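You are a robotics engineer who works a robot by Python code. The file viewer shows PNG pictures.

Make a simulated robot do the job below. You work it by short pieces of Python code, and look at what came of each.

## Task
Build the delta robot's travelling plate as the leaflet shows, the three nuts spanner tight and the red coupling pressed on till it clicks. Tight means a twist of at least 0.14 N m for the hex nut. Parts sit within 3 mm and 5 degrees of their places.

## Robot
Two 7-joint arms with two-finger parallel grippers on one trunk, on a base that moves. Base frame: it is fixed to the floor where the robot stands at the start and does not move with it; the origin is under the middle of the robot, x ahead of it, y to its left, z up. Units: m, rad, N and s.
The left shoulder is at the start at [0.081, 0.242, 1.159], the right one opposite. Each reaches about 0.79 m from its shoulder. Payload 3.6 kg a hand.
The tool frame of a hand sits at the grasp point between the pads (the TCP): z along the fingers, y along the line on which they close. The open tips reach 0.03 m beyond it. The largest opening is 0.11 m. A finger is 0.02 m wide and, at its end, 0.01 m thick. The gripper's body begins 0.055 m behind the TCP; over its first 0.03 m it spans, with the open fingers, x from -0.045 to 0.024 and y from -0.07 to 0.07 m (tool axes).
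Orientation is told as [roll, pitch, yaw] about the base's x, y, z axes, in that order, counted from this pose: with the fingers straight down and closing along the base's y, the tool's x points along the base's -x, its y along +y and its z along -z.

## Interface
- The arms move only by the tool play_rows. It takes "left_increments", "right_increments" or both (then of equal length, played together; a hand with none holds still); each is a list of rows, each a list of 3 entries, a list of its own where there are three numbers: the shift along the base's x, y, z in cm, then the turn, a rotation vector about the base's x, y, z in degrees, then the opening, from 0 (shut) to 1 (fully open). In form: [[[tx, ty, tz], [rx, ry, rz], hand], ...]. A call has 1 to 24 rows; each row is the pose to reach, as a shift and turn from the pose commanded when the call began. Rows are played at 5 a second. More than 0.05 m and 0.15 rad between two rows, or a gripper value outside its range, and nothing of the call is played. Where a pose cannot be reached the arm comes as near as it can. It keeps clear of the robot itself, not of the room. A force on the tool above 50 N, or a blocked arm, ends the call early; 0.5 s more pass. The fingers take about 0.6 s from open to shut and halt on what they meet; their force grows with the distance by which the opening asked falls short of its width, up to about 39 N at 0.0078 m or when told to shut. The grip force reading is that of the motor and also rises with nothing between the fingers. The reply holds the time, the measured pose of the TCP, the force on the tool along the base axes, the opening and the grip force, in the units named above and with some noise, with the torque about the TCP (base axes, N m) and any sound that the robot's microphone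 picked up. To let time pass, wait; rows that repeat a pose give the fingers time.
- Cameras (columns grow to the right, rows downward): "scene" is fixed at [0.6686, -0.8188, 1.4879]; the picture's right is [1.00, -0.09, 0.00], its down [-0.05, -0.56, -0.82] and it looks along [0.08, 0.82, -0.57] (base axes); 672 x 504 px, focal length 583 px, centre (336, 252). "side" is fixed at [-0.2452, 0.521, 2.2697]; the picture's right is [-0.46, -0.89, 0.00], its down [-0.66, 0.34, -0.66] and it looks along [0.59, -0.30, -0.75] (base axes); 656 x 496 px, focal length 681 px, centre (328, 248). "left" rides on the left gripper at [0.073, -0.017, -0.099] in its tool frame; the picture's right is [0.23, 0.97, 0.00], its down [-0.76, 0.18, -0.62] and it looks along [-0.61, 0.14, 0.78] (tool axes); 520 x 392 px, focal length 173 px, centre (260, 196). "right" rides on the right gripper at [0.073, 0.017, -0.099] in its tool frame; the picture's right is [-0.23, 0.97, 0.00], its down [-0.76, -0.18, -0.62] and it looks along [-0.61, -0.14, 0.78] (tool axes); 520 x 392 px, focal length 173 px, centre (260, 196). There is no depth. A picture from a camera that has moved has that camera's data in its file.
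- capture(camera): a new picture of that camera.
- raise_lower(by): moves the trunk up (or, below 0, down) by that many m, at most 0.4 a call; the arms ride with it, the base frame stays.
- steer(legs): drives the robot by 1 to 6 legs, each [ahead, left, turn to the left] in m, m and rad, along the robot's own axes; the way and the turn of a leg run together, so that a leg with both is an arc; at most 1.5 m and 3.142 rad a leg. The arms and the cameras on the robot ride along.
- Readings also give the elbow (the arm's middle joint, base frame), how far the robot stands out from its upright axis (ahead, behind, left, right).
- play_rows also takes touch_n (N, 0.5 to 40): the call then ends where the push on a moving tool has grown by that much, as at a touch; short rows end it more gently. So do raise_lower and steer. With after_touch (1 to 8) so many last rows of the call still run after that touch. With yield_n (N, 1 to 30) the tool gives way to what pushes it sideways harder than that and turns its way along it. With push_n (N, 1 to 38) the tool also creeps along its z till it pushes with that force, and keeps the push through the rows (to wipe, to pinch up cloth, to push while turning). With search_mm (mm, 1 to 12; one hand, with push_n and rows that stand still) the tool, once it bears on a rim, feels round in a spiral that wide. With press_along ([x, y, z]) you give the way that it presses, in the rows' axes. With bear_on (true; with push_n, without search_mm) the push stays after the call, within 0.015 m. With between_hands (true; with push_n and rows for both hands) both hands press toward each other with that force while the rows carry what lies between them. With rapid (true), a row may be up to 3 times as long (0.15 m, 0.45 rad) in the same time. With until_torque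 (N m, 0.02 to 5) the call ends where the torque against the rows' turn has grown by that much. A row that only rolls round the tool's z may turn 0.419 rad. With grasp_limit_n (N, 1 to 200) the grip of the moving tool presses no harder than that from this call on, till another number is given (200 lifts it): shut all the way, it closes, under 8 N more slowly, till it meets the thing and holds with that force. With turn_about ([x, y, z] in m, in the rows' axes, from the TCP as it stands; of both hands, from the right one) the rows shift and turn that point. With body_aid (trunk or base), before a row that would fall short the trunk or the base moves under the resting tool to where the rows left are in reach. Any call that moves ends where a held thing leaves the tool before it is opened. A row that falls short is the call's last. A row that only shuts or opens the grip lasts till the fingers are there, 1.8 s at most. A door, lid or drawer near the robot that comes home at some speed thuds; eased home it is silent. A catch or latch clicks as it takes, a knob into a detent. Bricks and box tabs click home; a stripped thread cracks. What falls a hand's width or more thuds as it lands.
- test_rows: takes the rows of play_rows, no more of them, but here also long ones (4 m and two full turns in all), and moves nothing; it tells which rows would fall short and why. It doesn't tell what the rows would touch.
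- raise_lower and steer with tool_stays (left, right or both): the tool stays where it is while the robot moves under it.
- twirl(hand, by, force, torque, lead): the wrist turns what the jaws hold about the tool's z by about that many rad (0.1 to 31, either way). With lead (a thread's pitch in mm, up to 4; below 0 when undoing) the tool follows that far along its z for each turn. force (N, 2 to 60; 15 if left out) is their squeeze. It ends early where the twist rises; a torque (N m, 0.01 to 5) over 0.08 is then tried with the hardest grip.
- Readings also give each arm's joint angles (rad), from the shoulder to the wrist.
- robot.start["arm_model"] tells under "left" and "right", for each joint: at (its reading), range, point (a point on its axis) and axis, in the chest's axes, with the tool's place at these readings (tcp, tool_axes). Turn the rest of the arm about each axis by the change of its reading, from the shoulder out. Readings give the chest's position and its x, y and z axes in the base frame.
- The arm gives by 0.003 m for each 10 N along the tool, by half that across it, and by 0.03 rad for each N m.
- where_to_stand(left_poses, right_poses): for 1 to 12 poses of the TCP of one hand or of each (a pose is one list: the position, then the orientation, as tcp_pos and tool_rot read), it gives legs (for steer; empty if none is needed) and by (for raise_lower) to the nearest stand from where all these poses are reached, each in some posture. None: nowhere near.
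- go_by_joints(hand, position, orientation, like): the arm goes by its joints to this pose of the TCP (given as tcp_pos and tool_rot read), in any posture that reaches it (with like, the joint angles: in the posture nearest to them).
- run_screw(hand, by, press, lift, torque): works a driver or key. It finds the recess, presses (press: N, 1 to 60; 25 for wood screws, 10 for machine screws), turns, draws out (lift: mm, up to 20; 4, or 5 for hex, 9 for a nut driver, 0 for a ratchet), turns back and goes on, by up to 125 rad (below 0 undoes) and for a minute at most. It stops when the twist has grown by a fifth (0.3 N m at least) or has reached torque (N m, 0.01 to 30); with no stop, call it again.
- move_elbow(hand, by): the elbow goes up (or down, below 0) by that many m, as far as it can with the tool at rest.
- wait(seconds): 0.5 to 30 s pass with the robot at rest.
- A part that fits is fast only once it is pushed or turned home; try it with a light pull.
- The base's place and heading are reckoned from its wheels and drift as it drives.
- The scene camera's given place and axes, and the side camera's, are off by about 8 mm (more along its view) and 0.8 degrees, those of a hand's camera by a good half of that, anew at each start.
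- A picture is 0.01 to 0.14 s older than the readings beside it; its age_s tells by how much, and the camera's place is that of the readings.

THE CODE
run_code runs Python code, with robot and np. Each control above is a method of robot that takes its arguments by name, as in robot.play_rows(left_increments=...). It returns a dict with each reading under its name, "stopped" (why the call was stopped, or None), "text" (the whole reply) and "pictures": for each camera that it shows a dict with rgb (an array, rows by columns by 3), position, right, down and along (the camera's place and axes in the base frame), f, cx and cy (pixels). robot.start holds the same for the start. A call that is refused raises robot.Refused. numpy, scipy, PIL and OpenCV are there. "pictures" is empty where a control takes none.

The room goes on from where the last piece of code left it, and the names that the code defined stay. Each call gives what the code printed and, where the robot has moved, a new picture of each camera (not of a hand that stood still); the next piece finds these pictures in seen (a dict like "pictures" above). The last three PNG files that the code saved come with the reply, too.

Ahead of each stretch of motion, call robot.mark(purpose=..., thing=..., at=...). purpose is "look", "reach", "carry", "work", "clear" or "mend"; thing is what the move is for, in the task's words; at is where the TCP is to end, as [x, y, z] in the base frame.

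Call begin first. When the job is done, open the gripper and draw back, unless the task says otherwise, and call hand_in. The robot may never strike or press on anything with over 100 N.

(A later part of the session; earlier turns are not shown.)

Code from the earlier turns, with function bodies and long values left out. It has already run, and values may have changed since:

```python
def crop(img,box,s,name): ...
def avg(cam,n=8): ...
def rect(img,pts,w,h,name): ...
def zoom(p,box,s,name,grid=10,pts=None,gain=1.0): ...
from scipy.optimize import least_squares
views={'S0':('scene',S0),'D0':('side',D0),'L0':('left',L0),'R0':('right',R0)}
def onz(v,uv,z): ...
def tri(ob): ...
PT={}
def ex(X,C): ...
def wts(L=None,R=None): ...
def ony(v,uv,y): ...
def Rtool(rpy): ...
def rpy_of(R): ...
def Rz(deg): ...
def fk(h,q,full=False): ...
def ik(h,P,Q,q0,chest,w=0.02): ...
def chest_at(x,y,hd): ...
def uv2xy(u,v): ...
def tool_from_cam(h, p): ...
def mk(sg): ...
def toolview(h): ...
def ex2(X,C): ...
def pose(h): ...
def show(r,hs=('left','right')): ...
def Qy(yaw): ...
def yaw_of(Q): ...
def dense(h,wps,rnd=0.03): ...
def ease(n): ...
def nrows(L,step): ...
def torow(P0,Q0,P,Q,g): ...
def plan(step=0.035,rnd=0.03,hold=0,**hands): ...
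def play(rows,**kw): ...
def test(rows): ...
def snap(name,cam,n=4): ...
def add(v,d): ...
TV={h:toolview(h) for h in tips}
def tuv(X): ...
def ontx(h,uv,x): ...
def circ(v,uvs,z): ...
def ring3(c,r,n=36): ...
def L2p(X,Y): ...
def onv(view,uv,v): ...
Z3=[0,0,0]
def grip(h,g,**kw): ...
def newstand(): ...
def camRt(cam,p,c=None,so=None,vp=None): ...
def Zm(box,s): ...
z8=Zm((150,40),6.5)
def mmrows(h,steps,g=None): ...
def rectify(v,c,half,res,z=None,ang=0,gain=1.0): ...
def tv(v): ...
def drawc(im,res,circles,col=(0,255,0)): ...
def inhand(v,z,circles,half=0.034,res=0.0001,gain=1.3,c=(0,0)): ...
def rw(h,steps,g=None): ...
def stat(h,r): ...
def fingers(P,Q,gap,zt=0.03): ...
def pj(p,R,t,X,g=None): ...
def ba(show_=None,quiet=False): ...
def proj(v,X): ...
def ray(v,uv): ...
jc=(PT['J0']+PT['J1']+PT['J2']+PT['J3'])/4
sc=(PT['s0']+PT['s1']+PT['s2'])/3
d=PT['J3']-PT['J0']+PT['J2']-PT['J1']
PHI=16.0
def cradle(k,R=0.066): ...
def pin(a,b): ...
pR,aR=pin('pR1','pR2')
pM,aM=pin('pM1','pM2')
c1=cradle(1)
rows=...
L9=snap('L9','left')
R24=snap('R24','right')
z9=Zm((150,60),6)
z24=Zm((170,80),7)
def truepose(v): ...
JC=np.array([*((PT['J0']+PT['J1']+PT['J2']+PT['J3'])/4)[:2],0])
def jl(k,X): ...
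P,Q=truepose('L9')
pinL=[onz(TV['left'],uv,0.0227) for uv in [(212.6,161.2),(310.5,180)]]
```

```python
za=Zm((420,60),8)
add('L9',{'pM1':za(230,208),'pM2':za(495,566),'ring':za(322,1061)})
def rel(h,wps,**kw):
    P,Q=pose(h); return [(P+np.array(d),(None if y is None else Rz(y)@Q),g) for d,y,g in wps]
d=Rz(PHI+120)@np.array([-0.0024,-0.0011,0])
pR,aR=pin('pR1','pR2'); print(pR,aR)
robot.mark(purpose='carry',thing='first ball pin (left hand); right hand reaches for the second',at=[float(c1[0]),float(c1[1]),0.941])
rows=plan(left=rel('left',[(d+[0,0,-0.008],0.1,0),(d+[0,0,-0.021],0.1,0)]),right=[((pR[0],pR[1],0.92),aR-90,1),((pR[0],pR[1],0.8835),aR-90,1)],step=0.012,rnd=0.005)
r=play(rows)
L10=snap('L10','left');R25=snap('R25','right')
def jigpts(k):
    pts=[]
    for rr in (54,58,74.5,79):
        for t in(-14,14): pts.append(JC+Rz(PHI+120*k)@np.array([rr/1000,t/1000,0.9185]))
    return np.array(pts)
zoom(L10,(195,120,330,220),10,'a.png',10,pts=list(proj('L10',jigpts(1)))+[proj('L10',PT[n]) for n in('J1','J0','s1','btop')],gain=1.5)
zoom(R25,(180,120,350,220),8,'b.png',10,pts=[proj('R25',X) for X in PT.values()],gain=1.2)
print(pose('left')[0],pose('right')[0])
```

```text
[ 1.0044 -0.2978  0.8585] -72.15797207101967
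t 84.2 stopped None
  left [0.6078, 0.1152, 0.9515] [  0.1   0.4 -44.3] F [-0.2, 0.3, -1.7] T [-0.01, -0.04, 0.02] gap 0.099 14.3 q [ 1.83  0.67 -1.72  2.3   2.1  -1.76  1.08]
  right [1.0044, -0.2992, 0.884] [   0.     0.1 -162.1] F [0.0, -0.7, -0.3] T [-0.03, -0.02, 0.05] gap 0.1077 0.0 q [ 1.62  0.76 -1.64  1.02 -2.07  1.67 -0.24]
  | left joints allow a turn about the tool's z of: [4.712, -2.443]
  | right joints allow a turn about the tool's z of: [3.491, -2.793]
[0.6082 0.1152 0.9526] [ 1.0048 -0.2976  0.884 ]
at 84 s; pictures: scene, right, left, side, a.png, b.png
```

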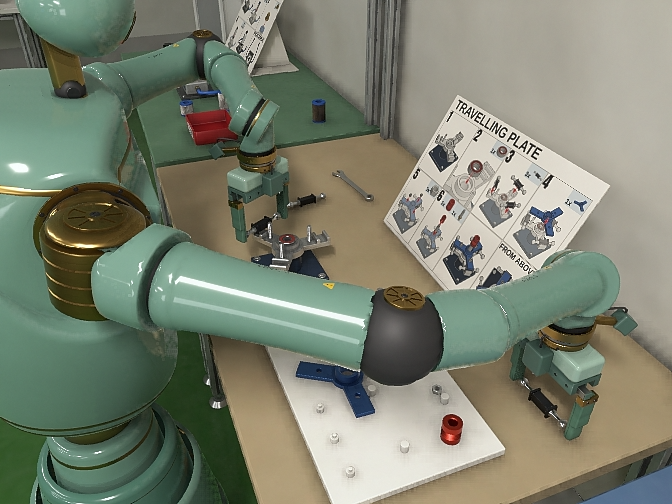

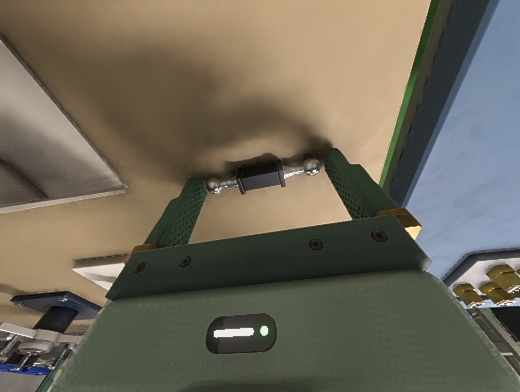

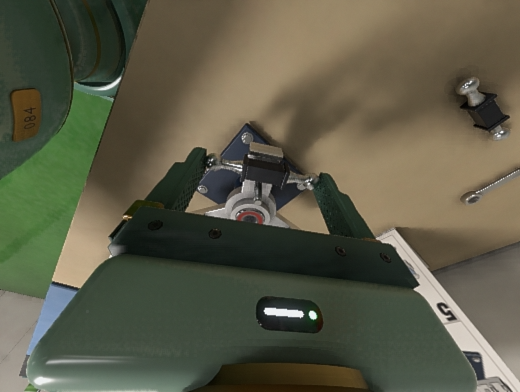

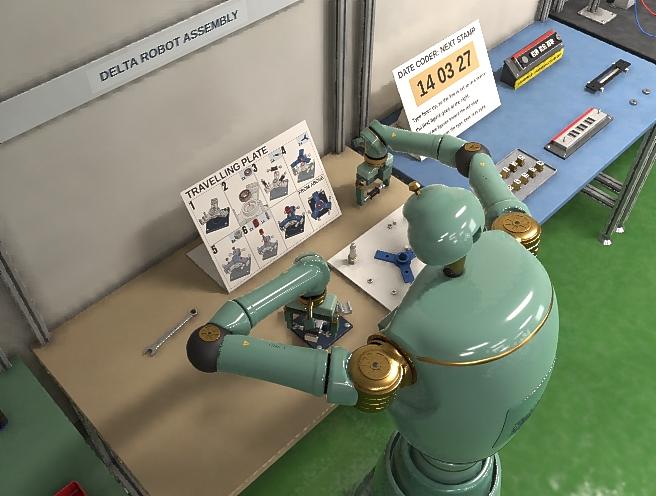

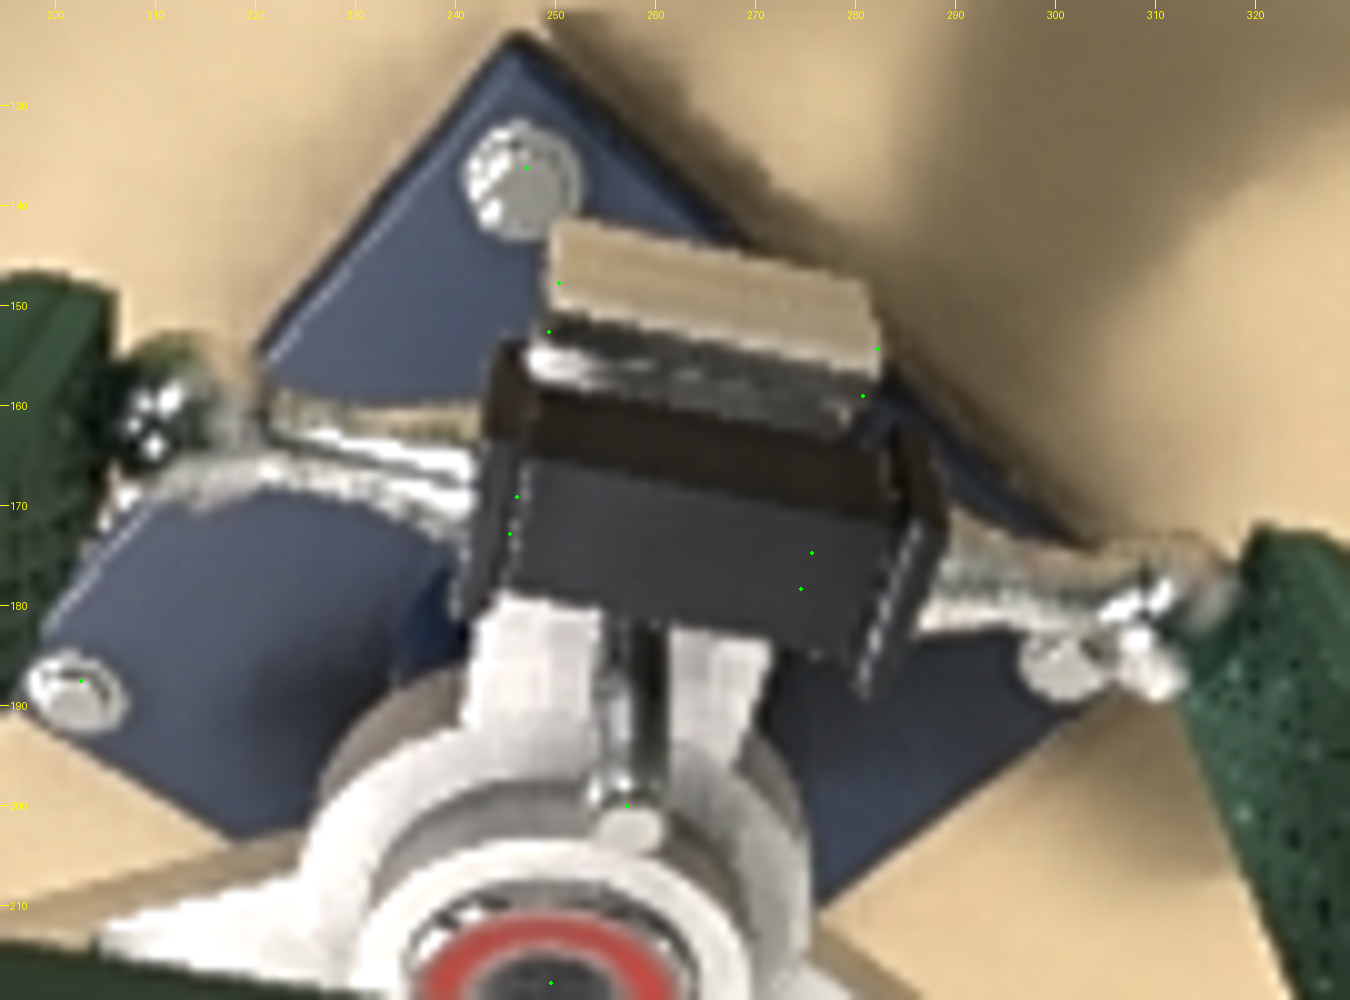

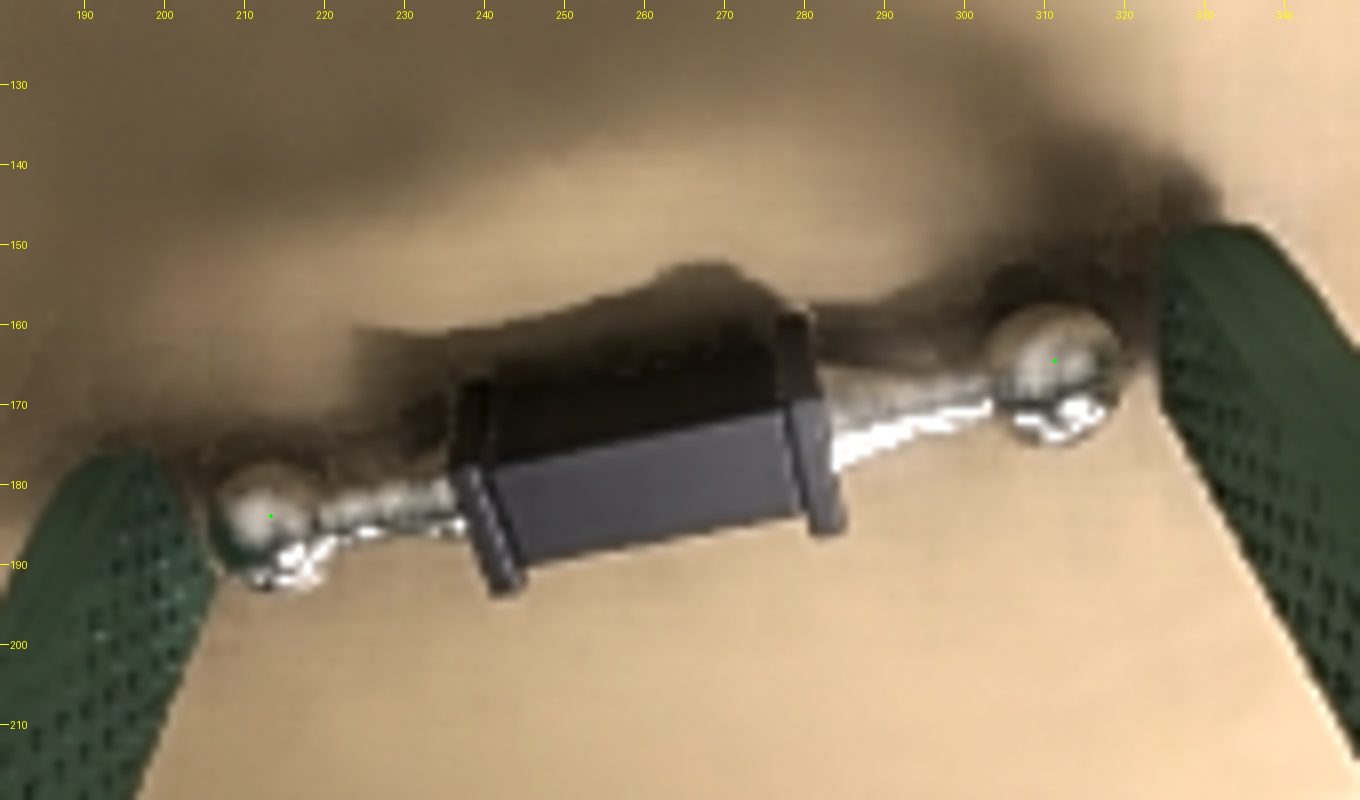

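```python
def pnp(v,pts,sig=(0.001,0.002),px=0.35):
    h,p=views[v]; X=np.array([PT[a] if isinstance(a,str) else a for a,b in pts]); uv=np.array([b for a,b in pts])
    def f(w):
        R,t=camRt(h,p,vp=w); return np.concatenate([((pj(p,R,t,X)-uv)/px).ravel(),w/np.repeat(sig,3)])
    s=least_squares(f,np.zeros(6),x_scale=0.001); p['vp']=s.x
    print(v,'vp',np.round(s.x*1000,1),'res',np.round(proj(v,X)-uv,1).tolist())
    return truepose(v)
def jw(k,r,t,z): return JC+Rz(PHI+120*k)@np.array([r/1000,t/1000,0])+[0,0,z]
z10=Zm((195,120),10)
P,Q=pnp('L10',[('J1',z10(523,180)),('J0',z10(77,693)),('J2',z10(1065,663)),('s1',z10(630,829))])
print(P,np.degrees(rpy_of(Q)))
print([jl(1,P+Q@x) for x in pinL])
print([jl(1,onz('L10',z10(*q),0.9185)) for q in [(549,307),(883,376)]])
# ears' inner faces, in the hand
print([1000*onz(TV['left'],Zm((170,120),8)(*q),0.0227-0.0068) for q in [(620,368),(603,478),(922,425),(885,530)]])
```

```text
L10 vp [-1.1  0.6 -1.1  1.6 -0.   1.5] res [[0.1, 0.3], [0.1, 0.1], [0.7, -0.4], [-0.6, -0.3]]
[0.6071 0.1161 0.9515] [  0.1989   0.2548 -43.9941]
[array([ 67.2968,  42.4668, 928.6434]), array([ 67.5509, -42.3954, 928.939 ])]
[array([ 78.5987,  14.5575, 918.5   ]), array([ 78.6115, -14.7842, 918.5   ])]
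[array([  8.2343, -15.1835,  15.9   ]), array([ -4.7742, -14.7192,  15.9   ]), array([ 8.4928, 15.6196, 15.9   ]), array([-4.7289, 15.6914, 15.9   ])]
at 84 s; pictures: none, as the robot has not moved
```

```python
d=Rz(PHI+120)@np.array([-1.0,0,0])
r=play(rw('left',[(d[0],d[1],-1.5)]+[(d[0],d[1],-1.5-2*k) for k in range(1,8)]),touch_n=4); P,Q=stat('left',r)
L11=snap('L11','left')
zoom(L11,(195,120,330,220),10,'a.png',10,pts=list(proj('L11',jigpts(1)))+[proj('L11',PT[n]) for n in('J1','J0','s1','btop')],gain=1.5)
```

```text
t 86.3 stopped stopped in row 8 (left hand): the force on the tool changed by as much as was asked; the commanded pose now lies on the row's line, as far along as the tool got
  left [0.6084, 0.1141, 0.9411] [  0.    0.4 -44.3] F [-2.4, 0.1, -0.8] T [0.02, 0.01, 0.0] gap 0.099 14.0 q [ 1.8   0.66 -1.73  2.29  2.06 -1.74  1.08]
  | left joints allow a turn about the tool's z of: [4.712, -2.094]
  | stopped in row 8 (left hand): the force on the tool changed by as much as was asked; the commanded pose now lies on the row's line, as far along as the tool got
   cam pose [0.6083 0.116  0.9388] [ -0.023    0.3798 -43.9811] mean None
at 86 s; pictures: scene, left, side, a.png
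```

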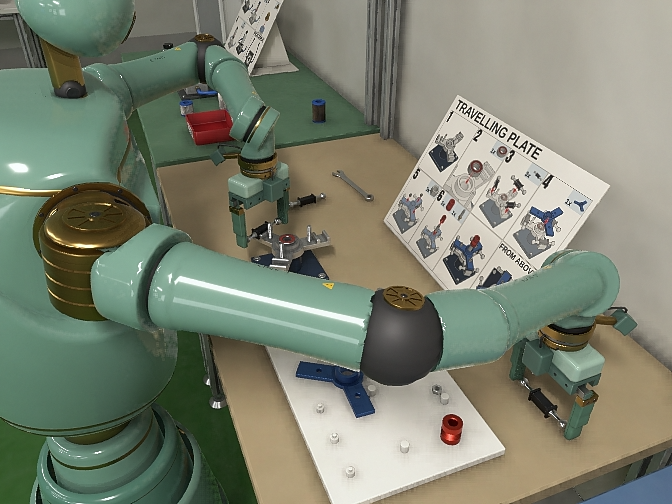

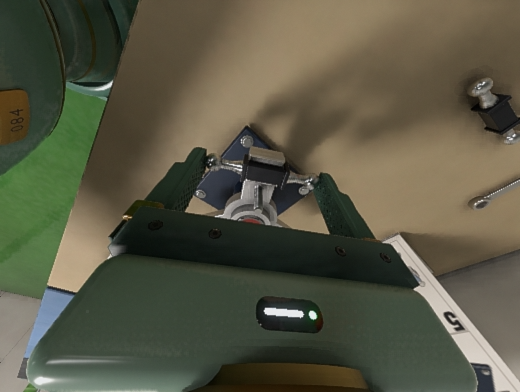

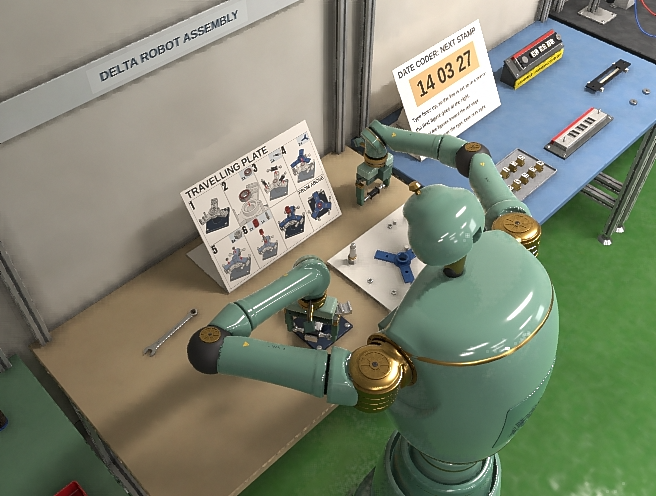

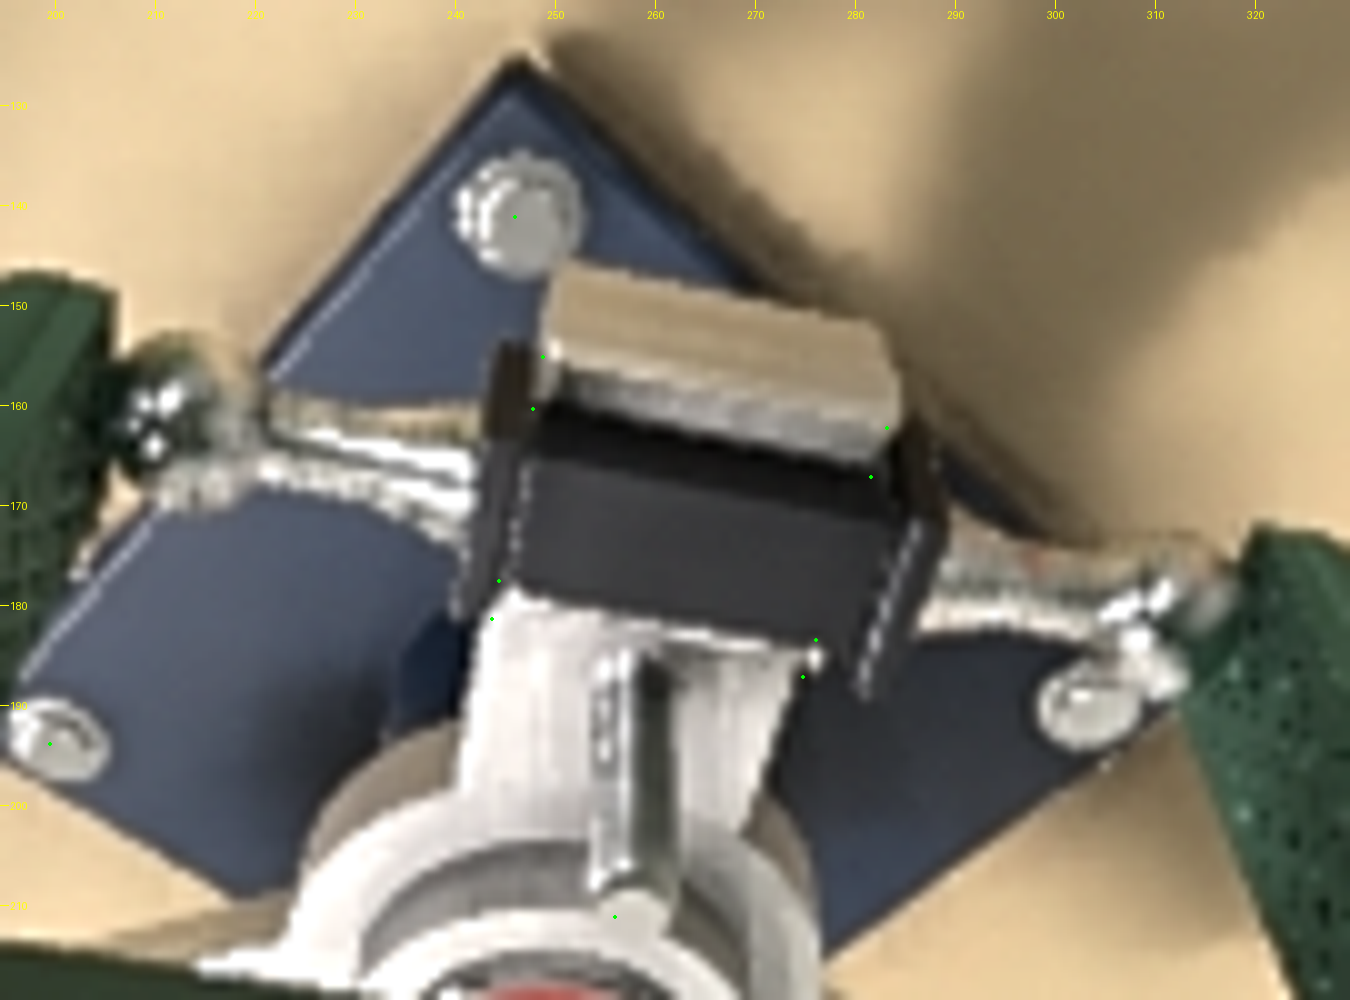

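```python
z25=Zm((180,120),8)
add('R25',{'pR1':z25(272,527),'pR2':z25(1056,375)})
robot.mark(purpose='clear',thing='first ball pin (left hand lets go); right hand grips the second',at=[0.608,0.115,0.941])
r=play({'left_increments':[[Z3,Z3,1.0]],'right_increments':[[Z3,Z3,0.0]]},grasp_limit_n=15)
R26=snap('R26','right')
ba(['pR1','pR2','pM1','pM2','ring'],True)
pM,aM=pin('pM1','pM2'); c2=cradle(2,0.0662); print(pM,aM,c2)
PL,_=pose('left');PR,_=pose('right')
rows=plan(left=[(PL+[0,0,0.05],None,1),((pM[0]-0.02,pM[1]-0.05,0.985),aM-90,1),((pM[0],pM[1],0.93),aM-90,1)],
          right=[(PR+[0,0,0.06],None,0),((0.86,-0.26,1.0),-140,0),((c2[0]+0.02,c2[1]-0.05,1.0),PHI-120,0),((c2[0],c2[1],0.972),PHI-120,0)],step=0.038,rnd=0.025)
test(rows)
zoom(R26,(180,120,350,220),8,'a.png',10,gain=1.2)
```

```text
t 87.1 stopped None
  left [0.6091, 0.1139, 0.939] [  0.3  -0.1 -44.2] F [0.3, -0.5, 0.2] T [0.01, 0.01, -0.03] gap 0.1097 0.1 q [ 1.79  0.66 -1.73  2.3   2.05 -1.74  1.08]
  right [1.0041, -0.2991, 0.8843] [   0.     0.1 -162.2] F [0.1, 0.1, 1.9] T [-0.02, 0.03, 0.01] gap 0.0992 12.4 q [ 1.62  0.76 -1.64  1.02 -2.07  1.67 -0.23]
  | left joints allow a turn about the tool's z of: [4.712, -2.094]
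  | right joints allow a turn about the tool's z of: [3.491, -2.793]
cost 118.1 606 260 6 G [ 0.0093  0.0006  0.0285 -0.     -0.    ] [0.0001 0.0002 0.0009 0.     0.    ]
scene [ -5.4701  -3.6533 -20.3794] [ 0.5471 -0.4714 -0.1889] sd [1.9 1.5 1.4]
side [  1.2925  -1.3204 -12.7875] [0.1702 0.1624 0.2675] sd [3.  3.  1.8]
left [-1.7247  1.9279 -6.1399] [ 0.1228 -0.5446  0.2254] sd [0.3 0.6 0.7]
right [-0.4249 -2.1714 -3.8186] [-0.4736 -0.1102  0.0361] sd [0.2 0.6 0.7]
pR1 [ 0.9909 -0.2571  0.8585] [0.5 0.4 0.8] {'S0': [-0.1, -0.6], 'D0': [0.3, -0.1], 'R1': [-0.7, 0.2], 'R24': [-0.1, 0.0], 'R25': [0.0, -0.1]}
pR2 [ 1.0171 -0.3389  0.8586] [0.5 0.5 0.8] {'R1': [0.3, -0.1], 'L1': [0.6, 0.2], 'R7': [-0.6, 0.6], 'R24': [0.2, 0.2], 'R25': [-0.0, -0.1]}
pM1 [0.6628 0.3142 0.8588] [0.5 0.5 0.8] {'L0': [-0.1, -0.4], 'L1': [-0.5, 0.2], 'D3': [0.2, -0.0], 'L8': [-0.1, 0.0], 'L9': [0.4, -0.0]}
pM2 [0.7399 0.3505 0.8587] [0.6 0.6 0.8] {'R0': [-0.0, 0.3], 'L0': [-0.2, 0.7], 'D0': [-0.1, 0.2], 'L1': [0.1, 0.2], 'L9': [-0.2, -0.2]}
ring [0.847  0.3379 0.8563] [0.6 0.5 0.9] {'L1': [0.3, -0.1], 'L2': [-0.0, 0.1], 'L3': [0.1, 0.0], 'L4': [-0.0, -0.1], 'L9': [-0.1, 0.1]}
[0.7013 0.3323 0.8587] 25.21301157962882 [0.6375 0.0064 0.    ]
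18 rows: every row is in reach
at 87 s; pictures: scene, right, left, side, a.png
```

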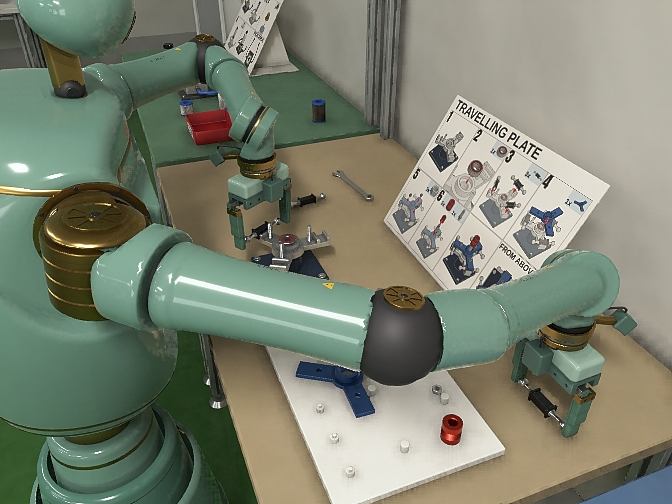

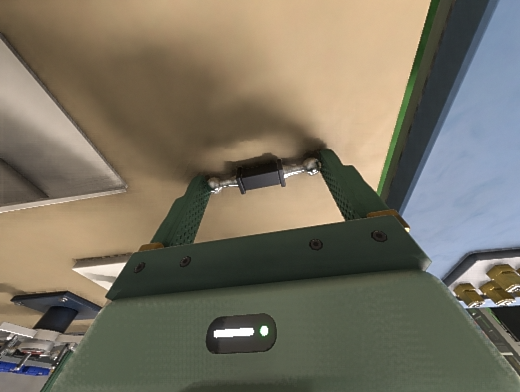

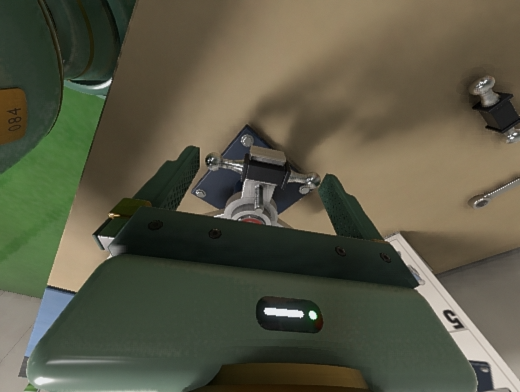

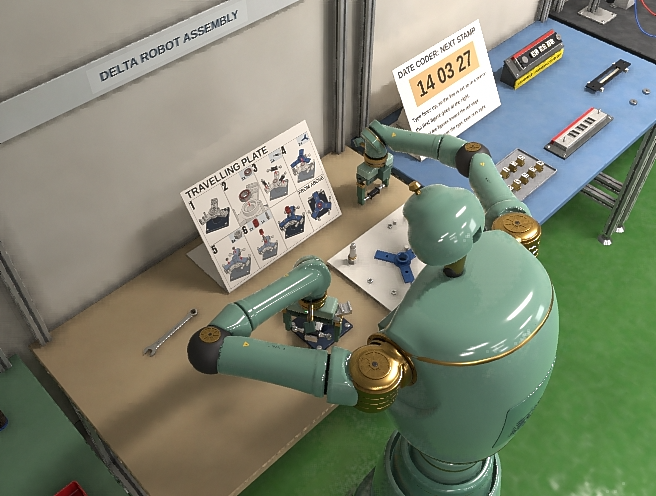

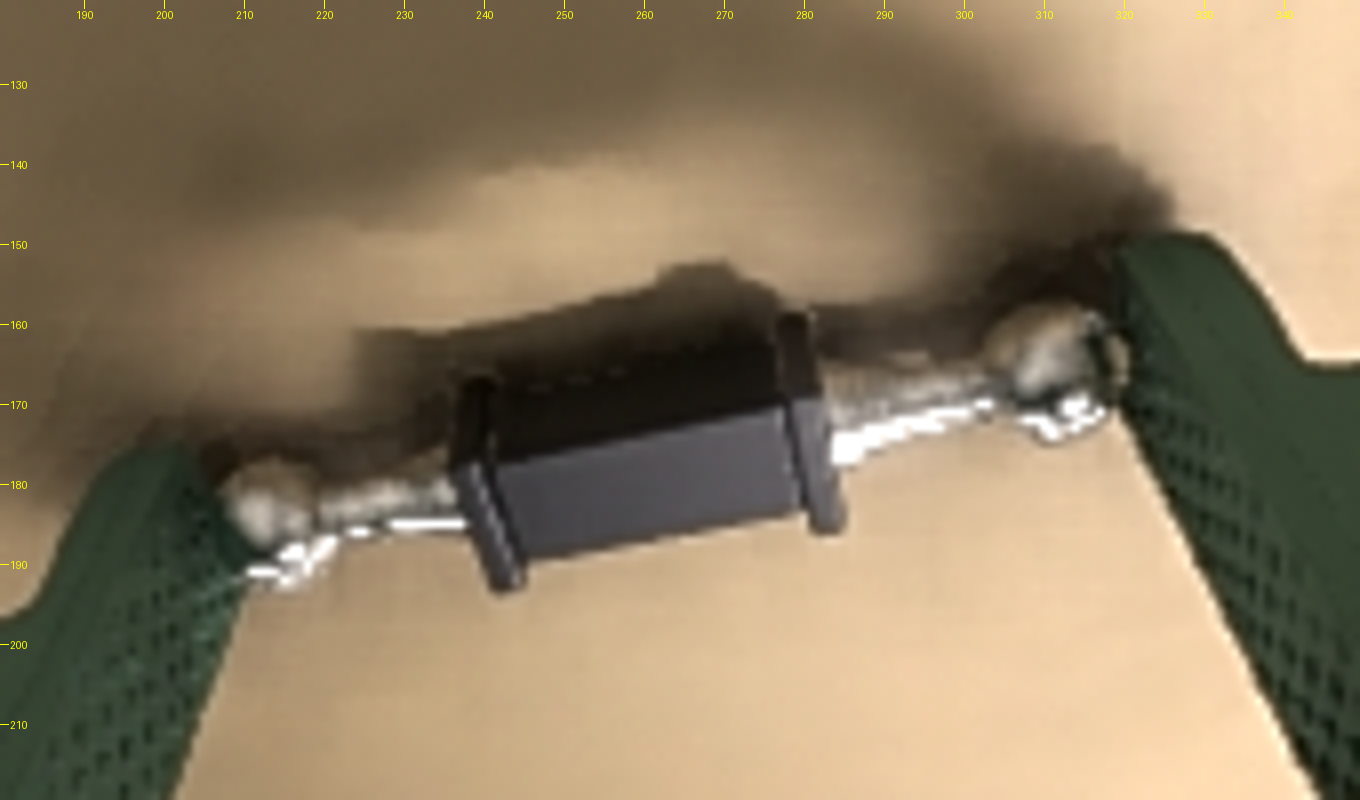

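```python
robot.mark(purpose='carry',thing='second ball pin (right hand); left hand reaches for the third',at=[float(c2[0]),float(c2[1]),0.943])
r=play(rows)
L12=snap('L12','left');R27=snap('R27','right')
zoom(R27,(150,60,380,240),6,'a.png',10,pts=[proj('R27',X) for X in PT.values()]+list(proj('R27',jigpts(2))),gain=1.2)
zoom(L12,(170,80,370,220),7,'b.png',10,pts=[proj('L12',X) for X in PT.values()],gain=1.2)
```

```text
t 91.3 stopped None
  left [0.7023, 0.3331, 0.931] [ -0.2   0.1 -65. ] F [-0.6, -0.3, -0.3] T [-0.03, 0.0, 0.0] gap 0.1097 0.1 q [ 1.63  0.95 -1.53  1.7   2.09 -1.85 -0.11]
  right [0.6388, 0.0049, 0.9722] [  -0.2    0.3 -103.6] F [0.1, -0.5, -2.3] T [0.0, 0.01, 0.0] gap 0.0991 11.7 q [ 1.77  0.2  -1.58  2.01 -2.15  1.88  0.2 ]
  | left joints allow a turn about the tool's z of: [3.316, -3.491]
  | right joints allow a turn about the tool's z of: [3.316, -3.316]
at 91 s; pictures: scene, right, left, side, a.png, b.png
```

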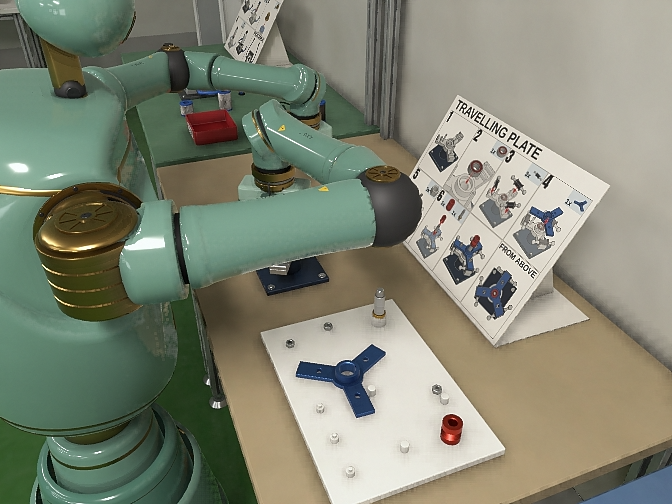

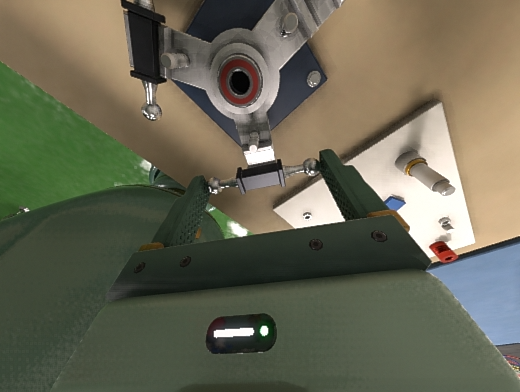

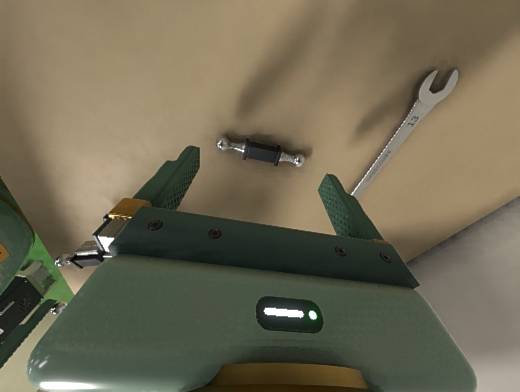

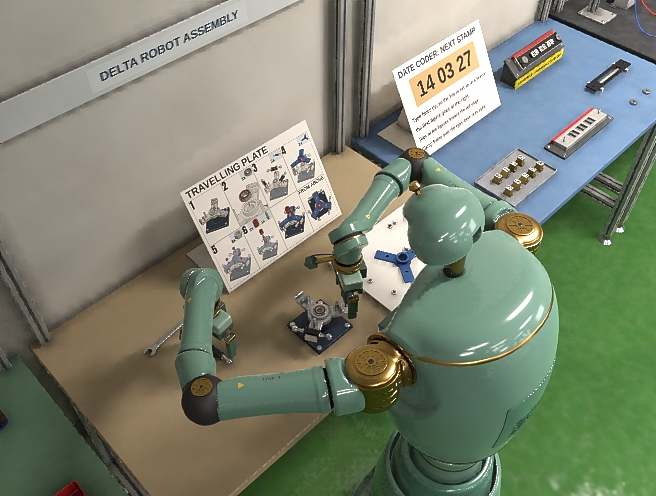

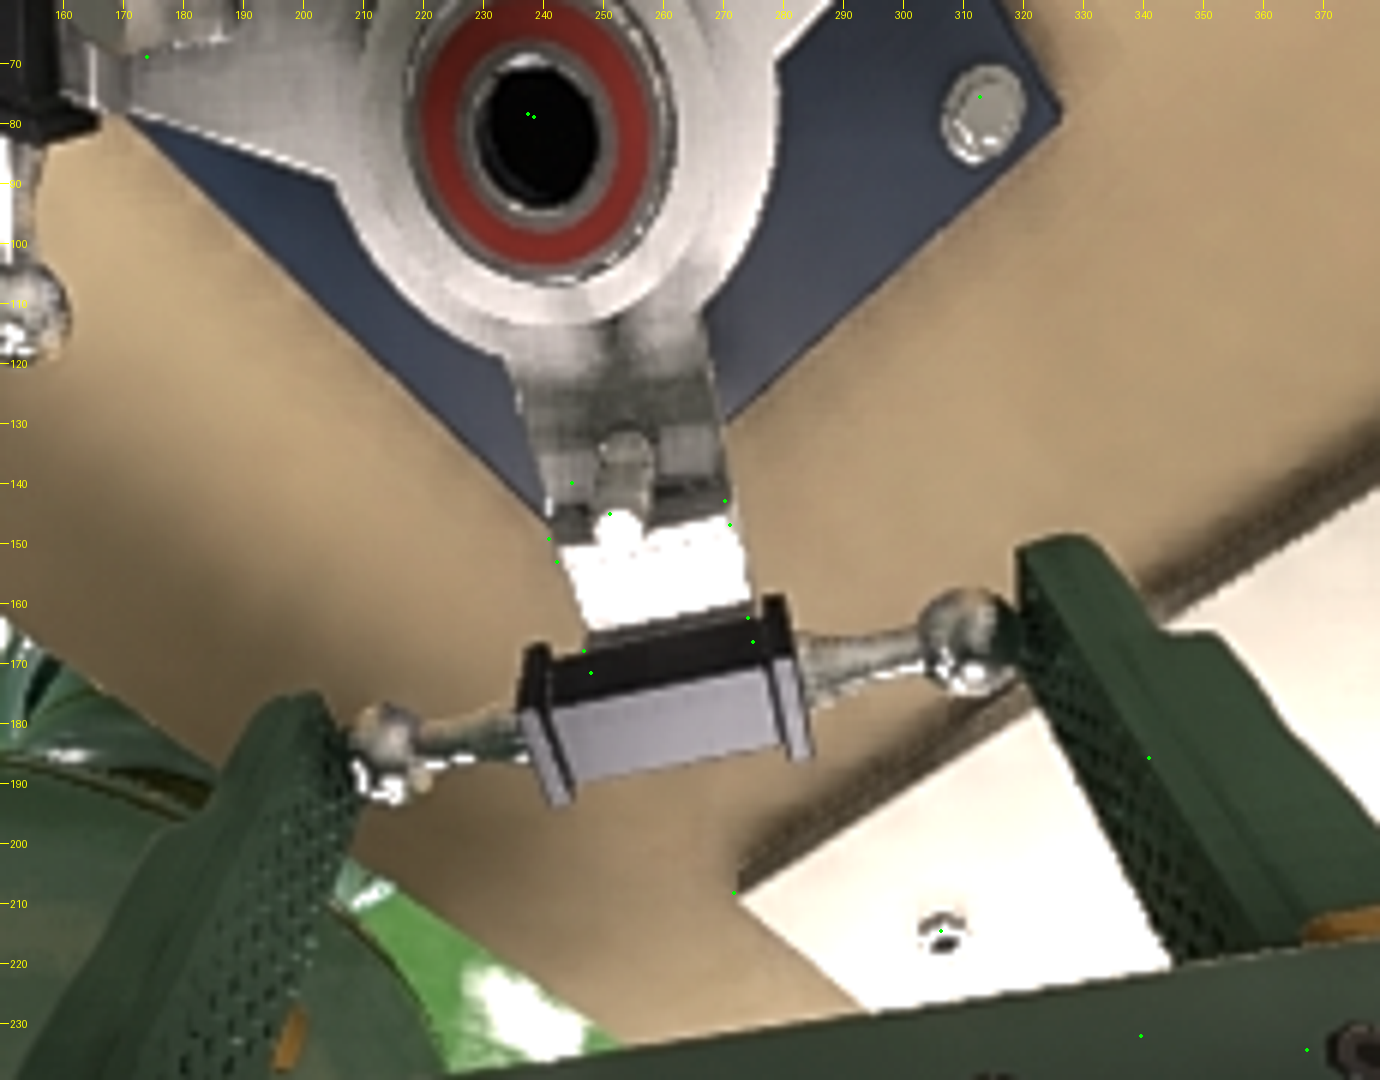

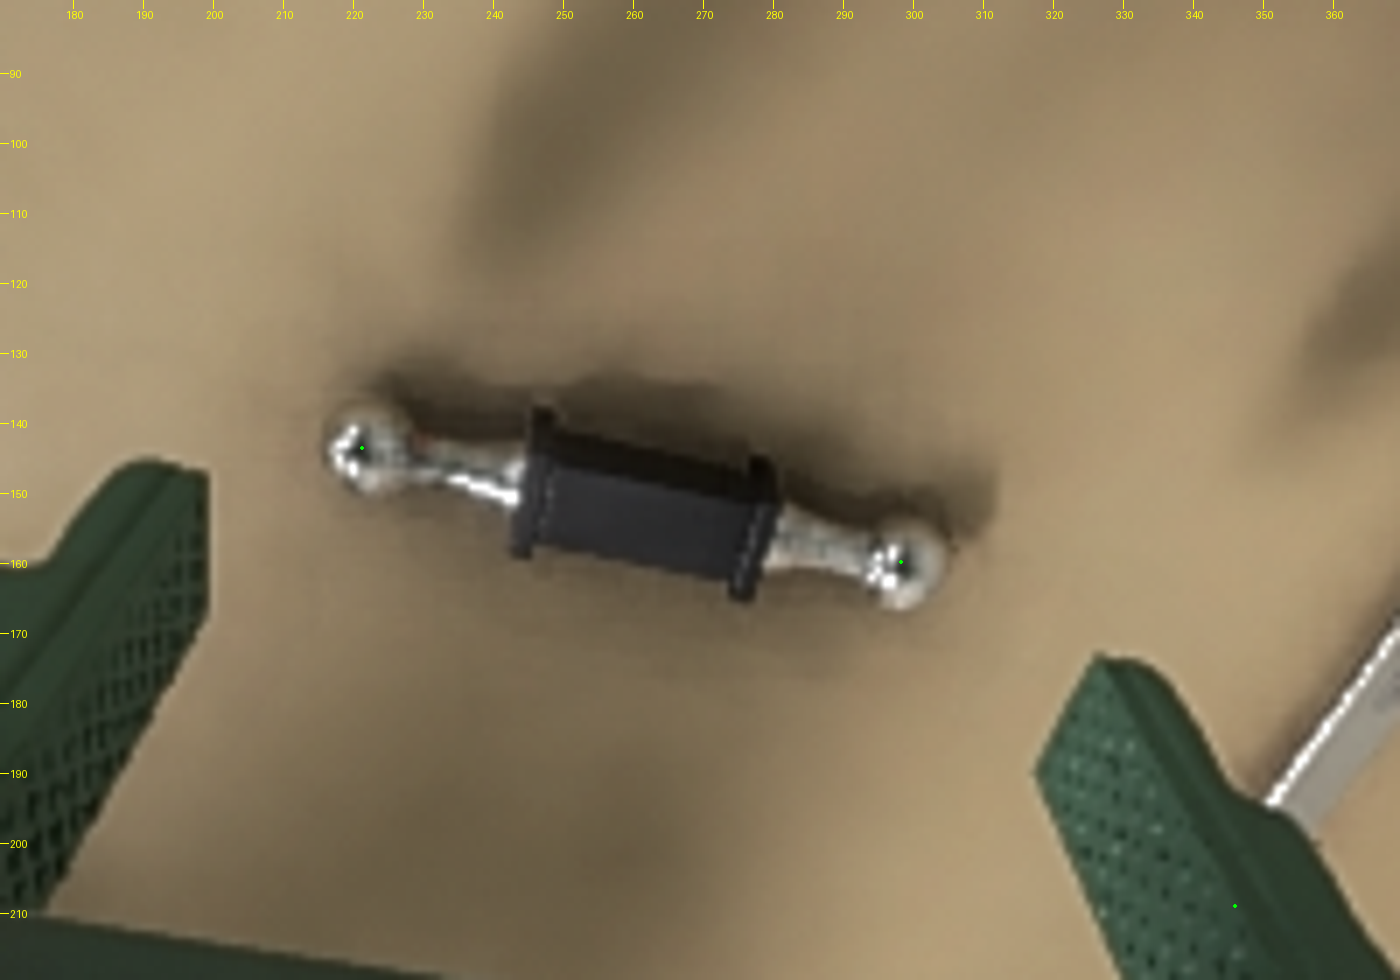

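```python
zoom(R27,(115,0,345,135),6.5,'a.png',10,pts=[proj('R27',X) for X in PT.values()],gain=1.1)
zoom(R27,(225,120,295,180),16,'b.png',5,pts=[proj('R27',X) for X in PT.values()],gain=0.95)
zoom(R27,(370,90,500,270),6,'c.png',10,pts=[proj('R27',X) for X in PT.values()])
```

```text
at 91 s; pictures: a.png, b.png, c.png
```

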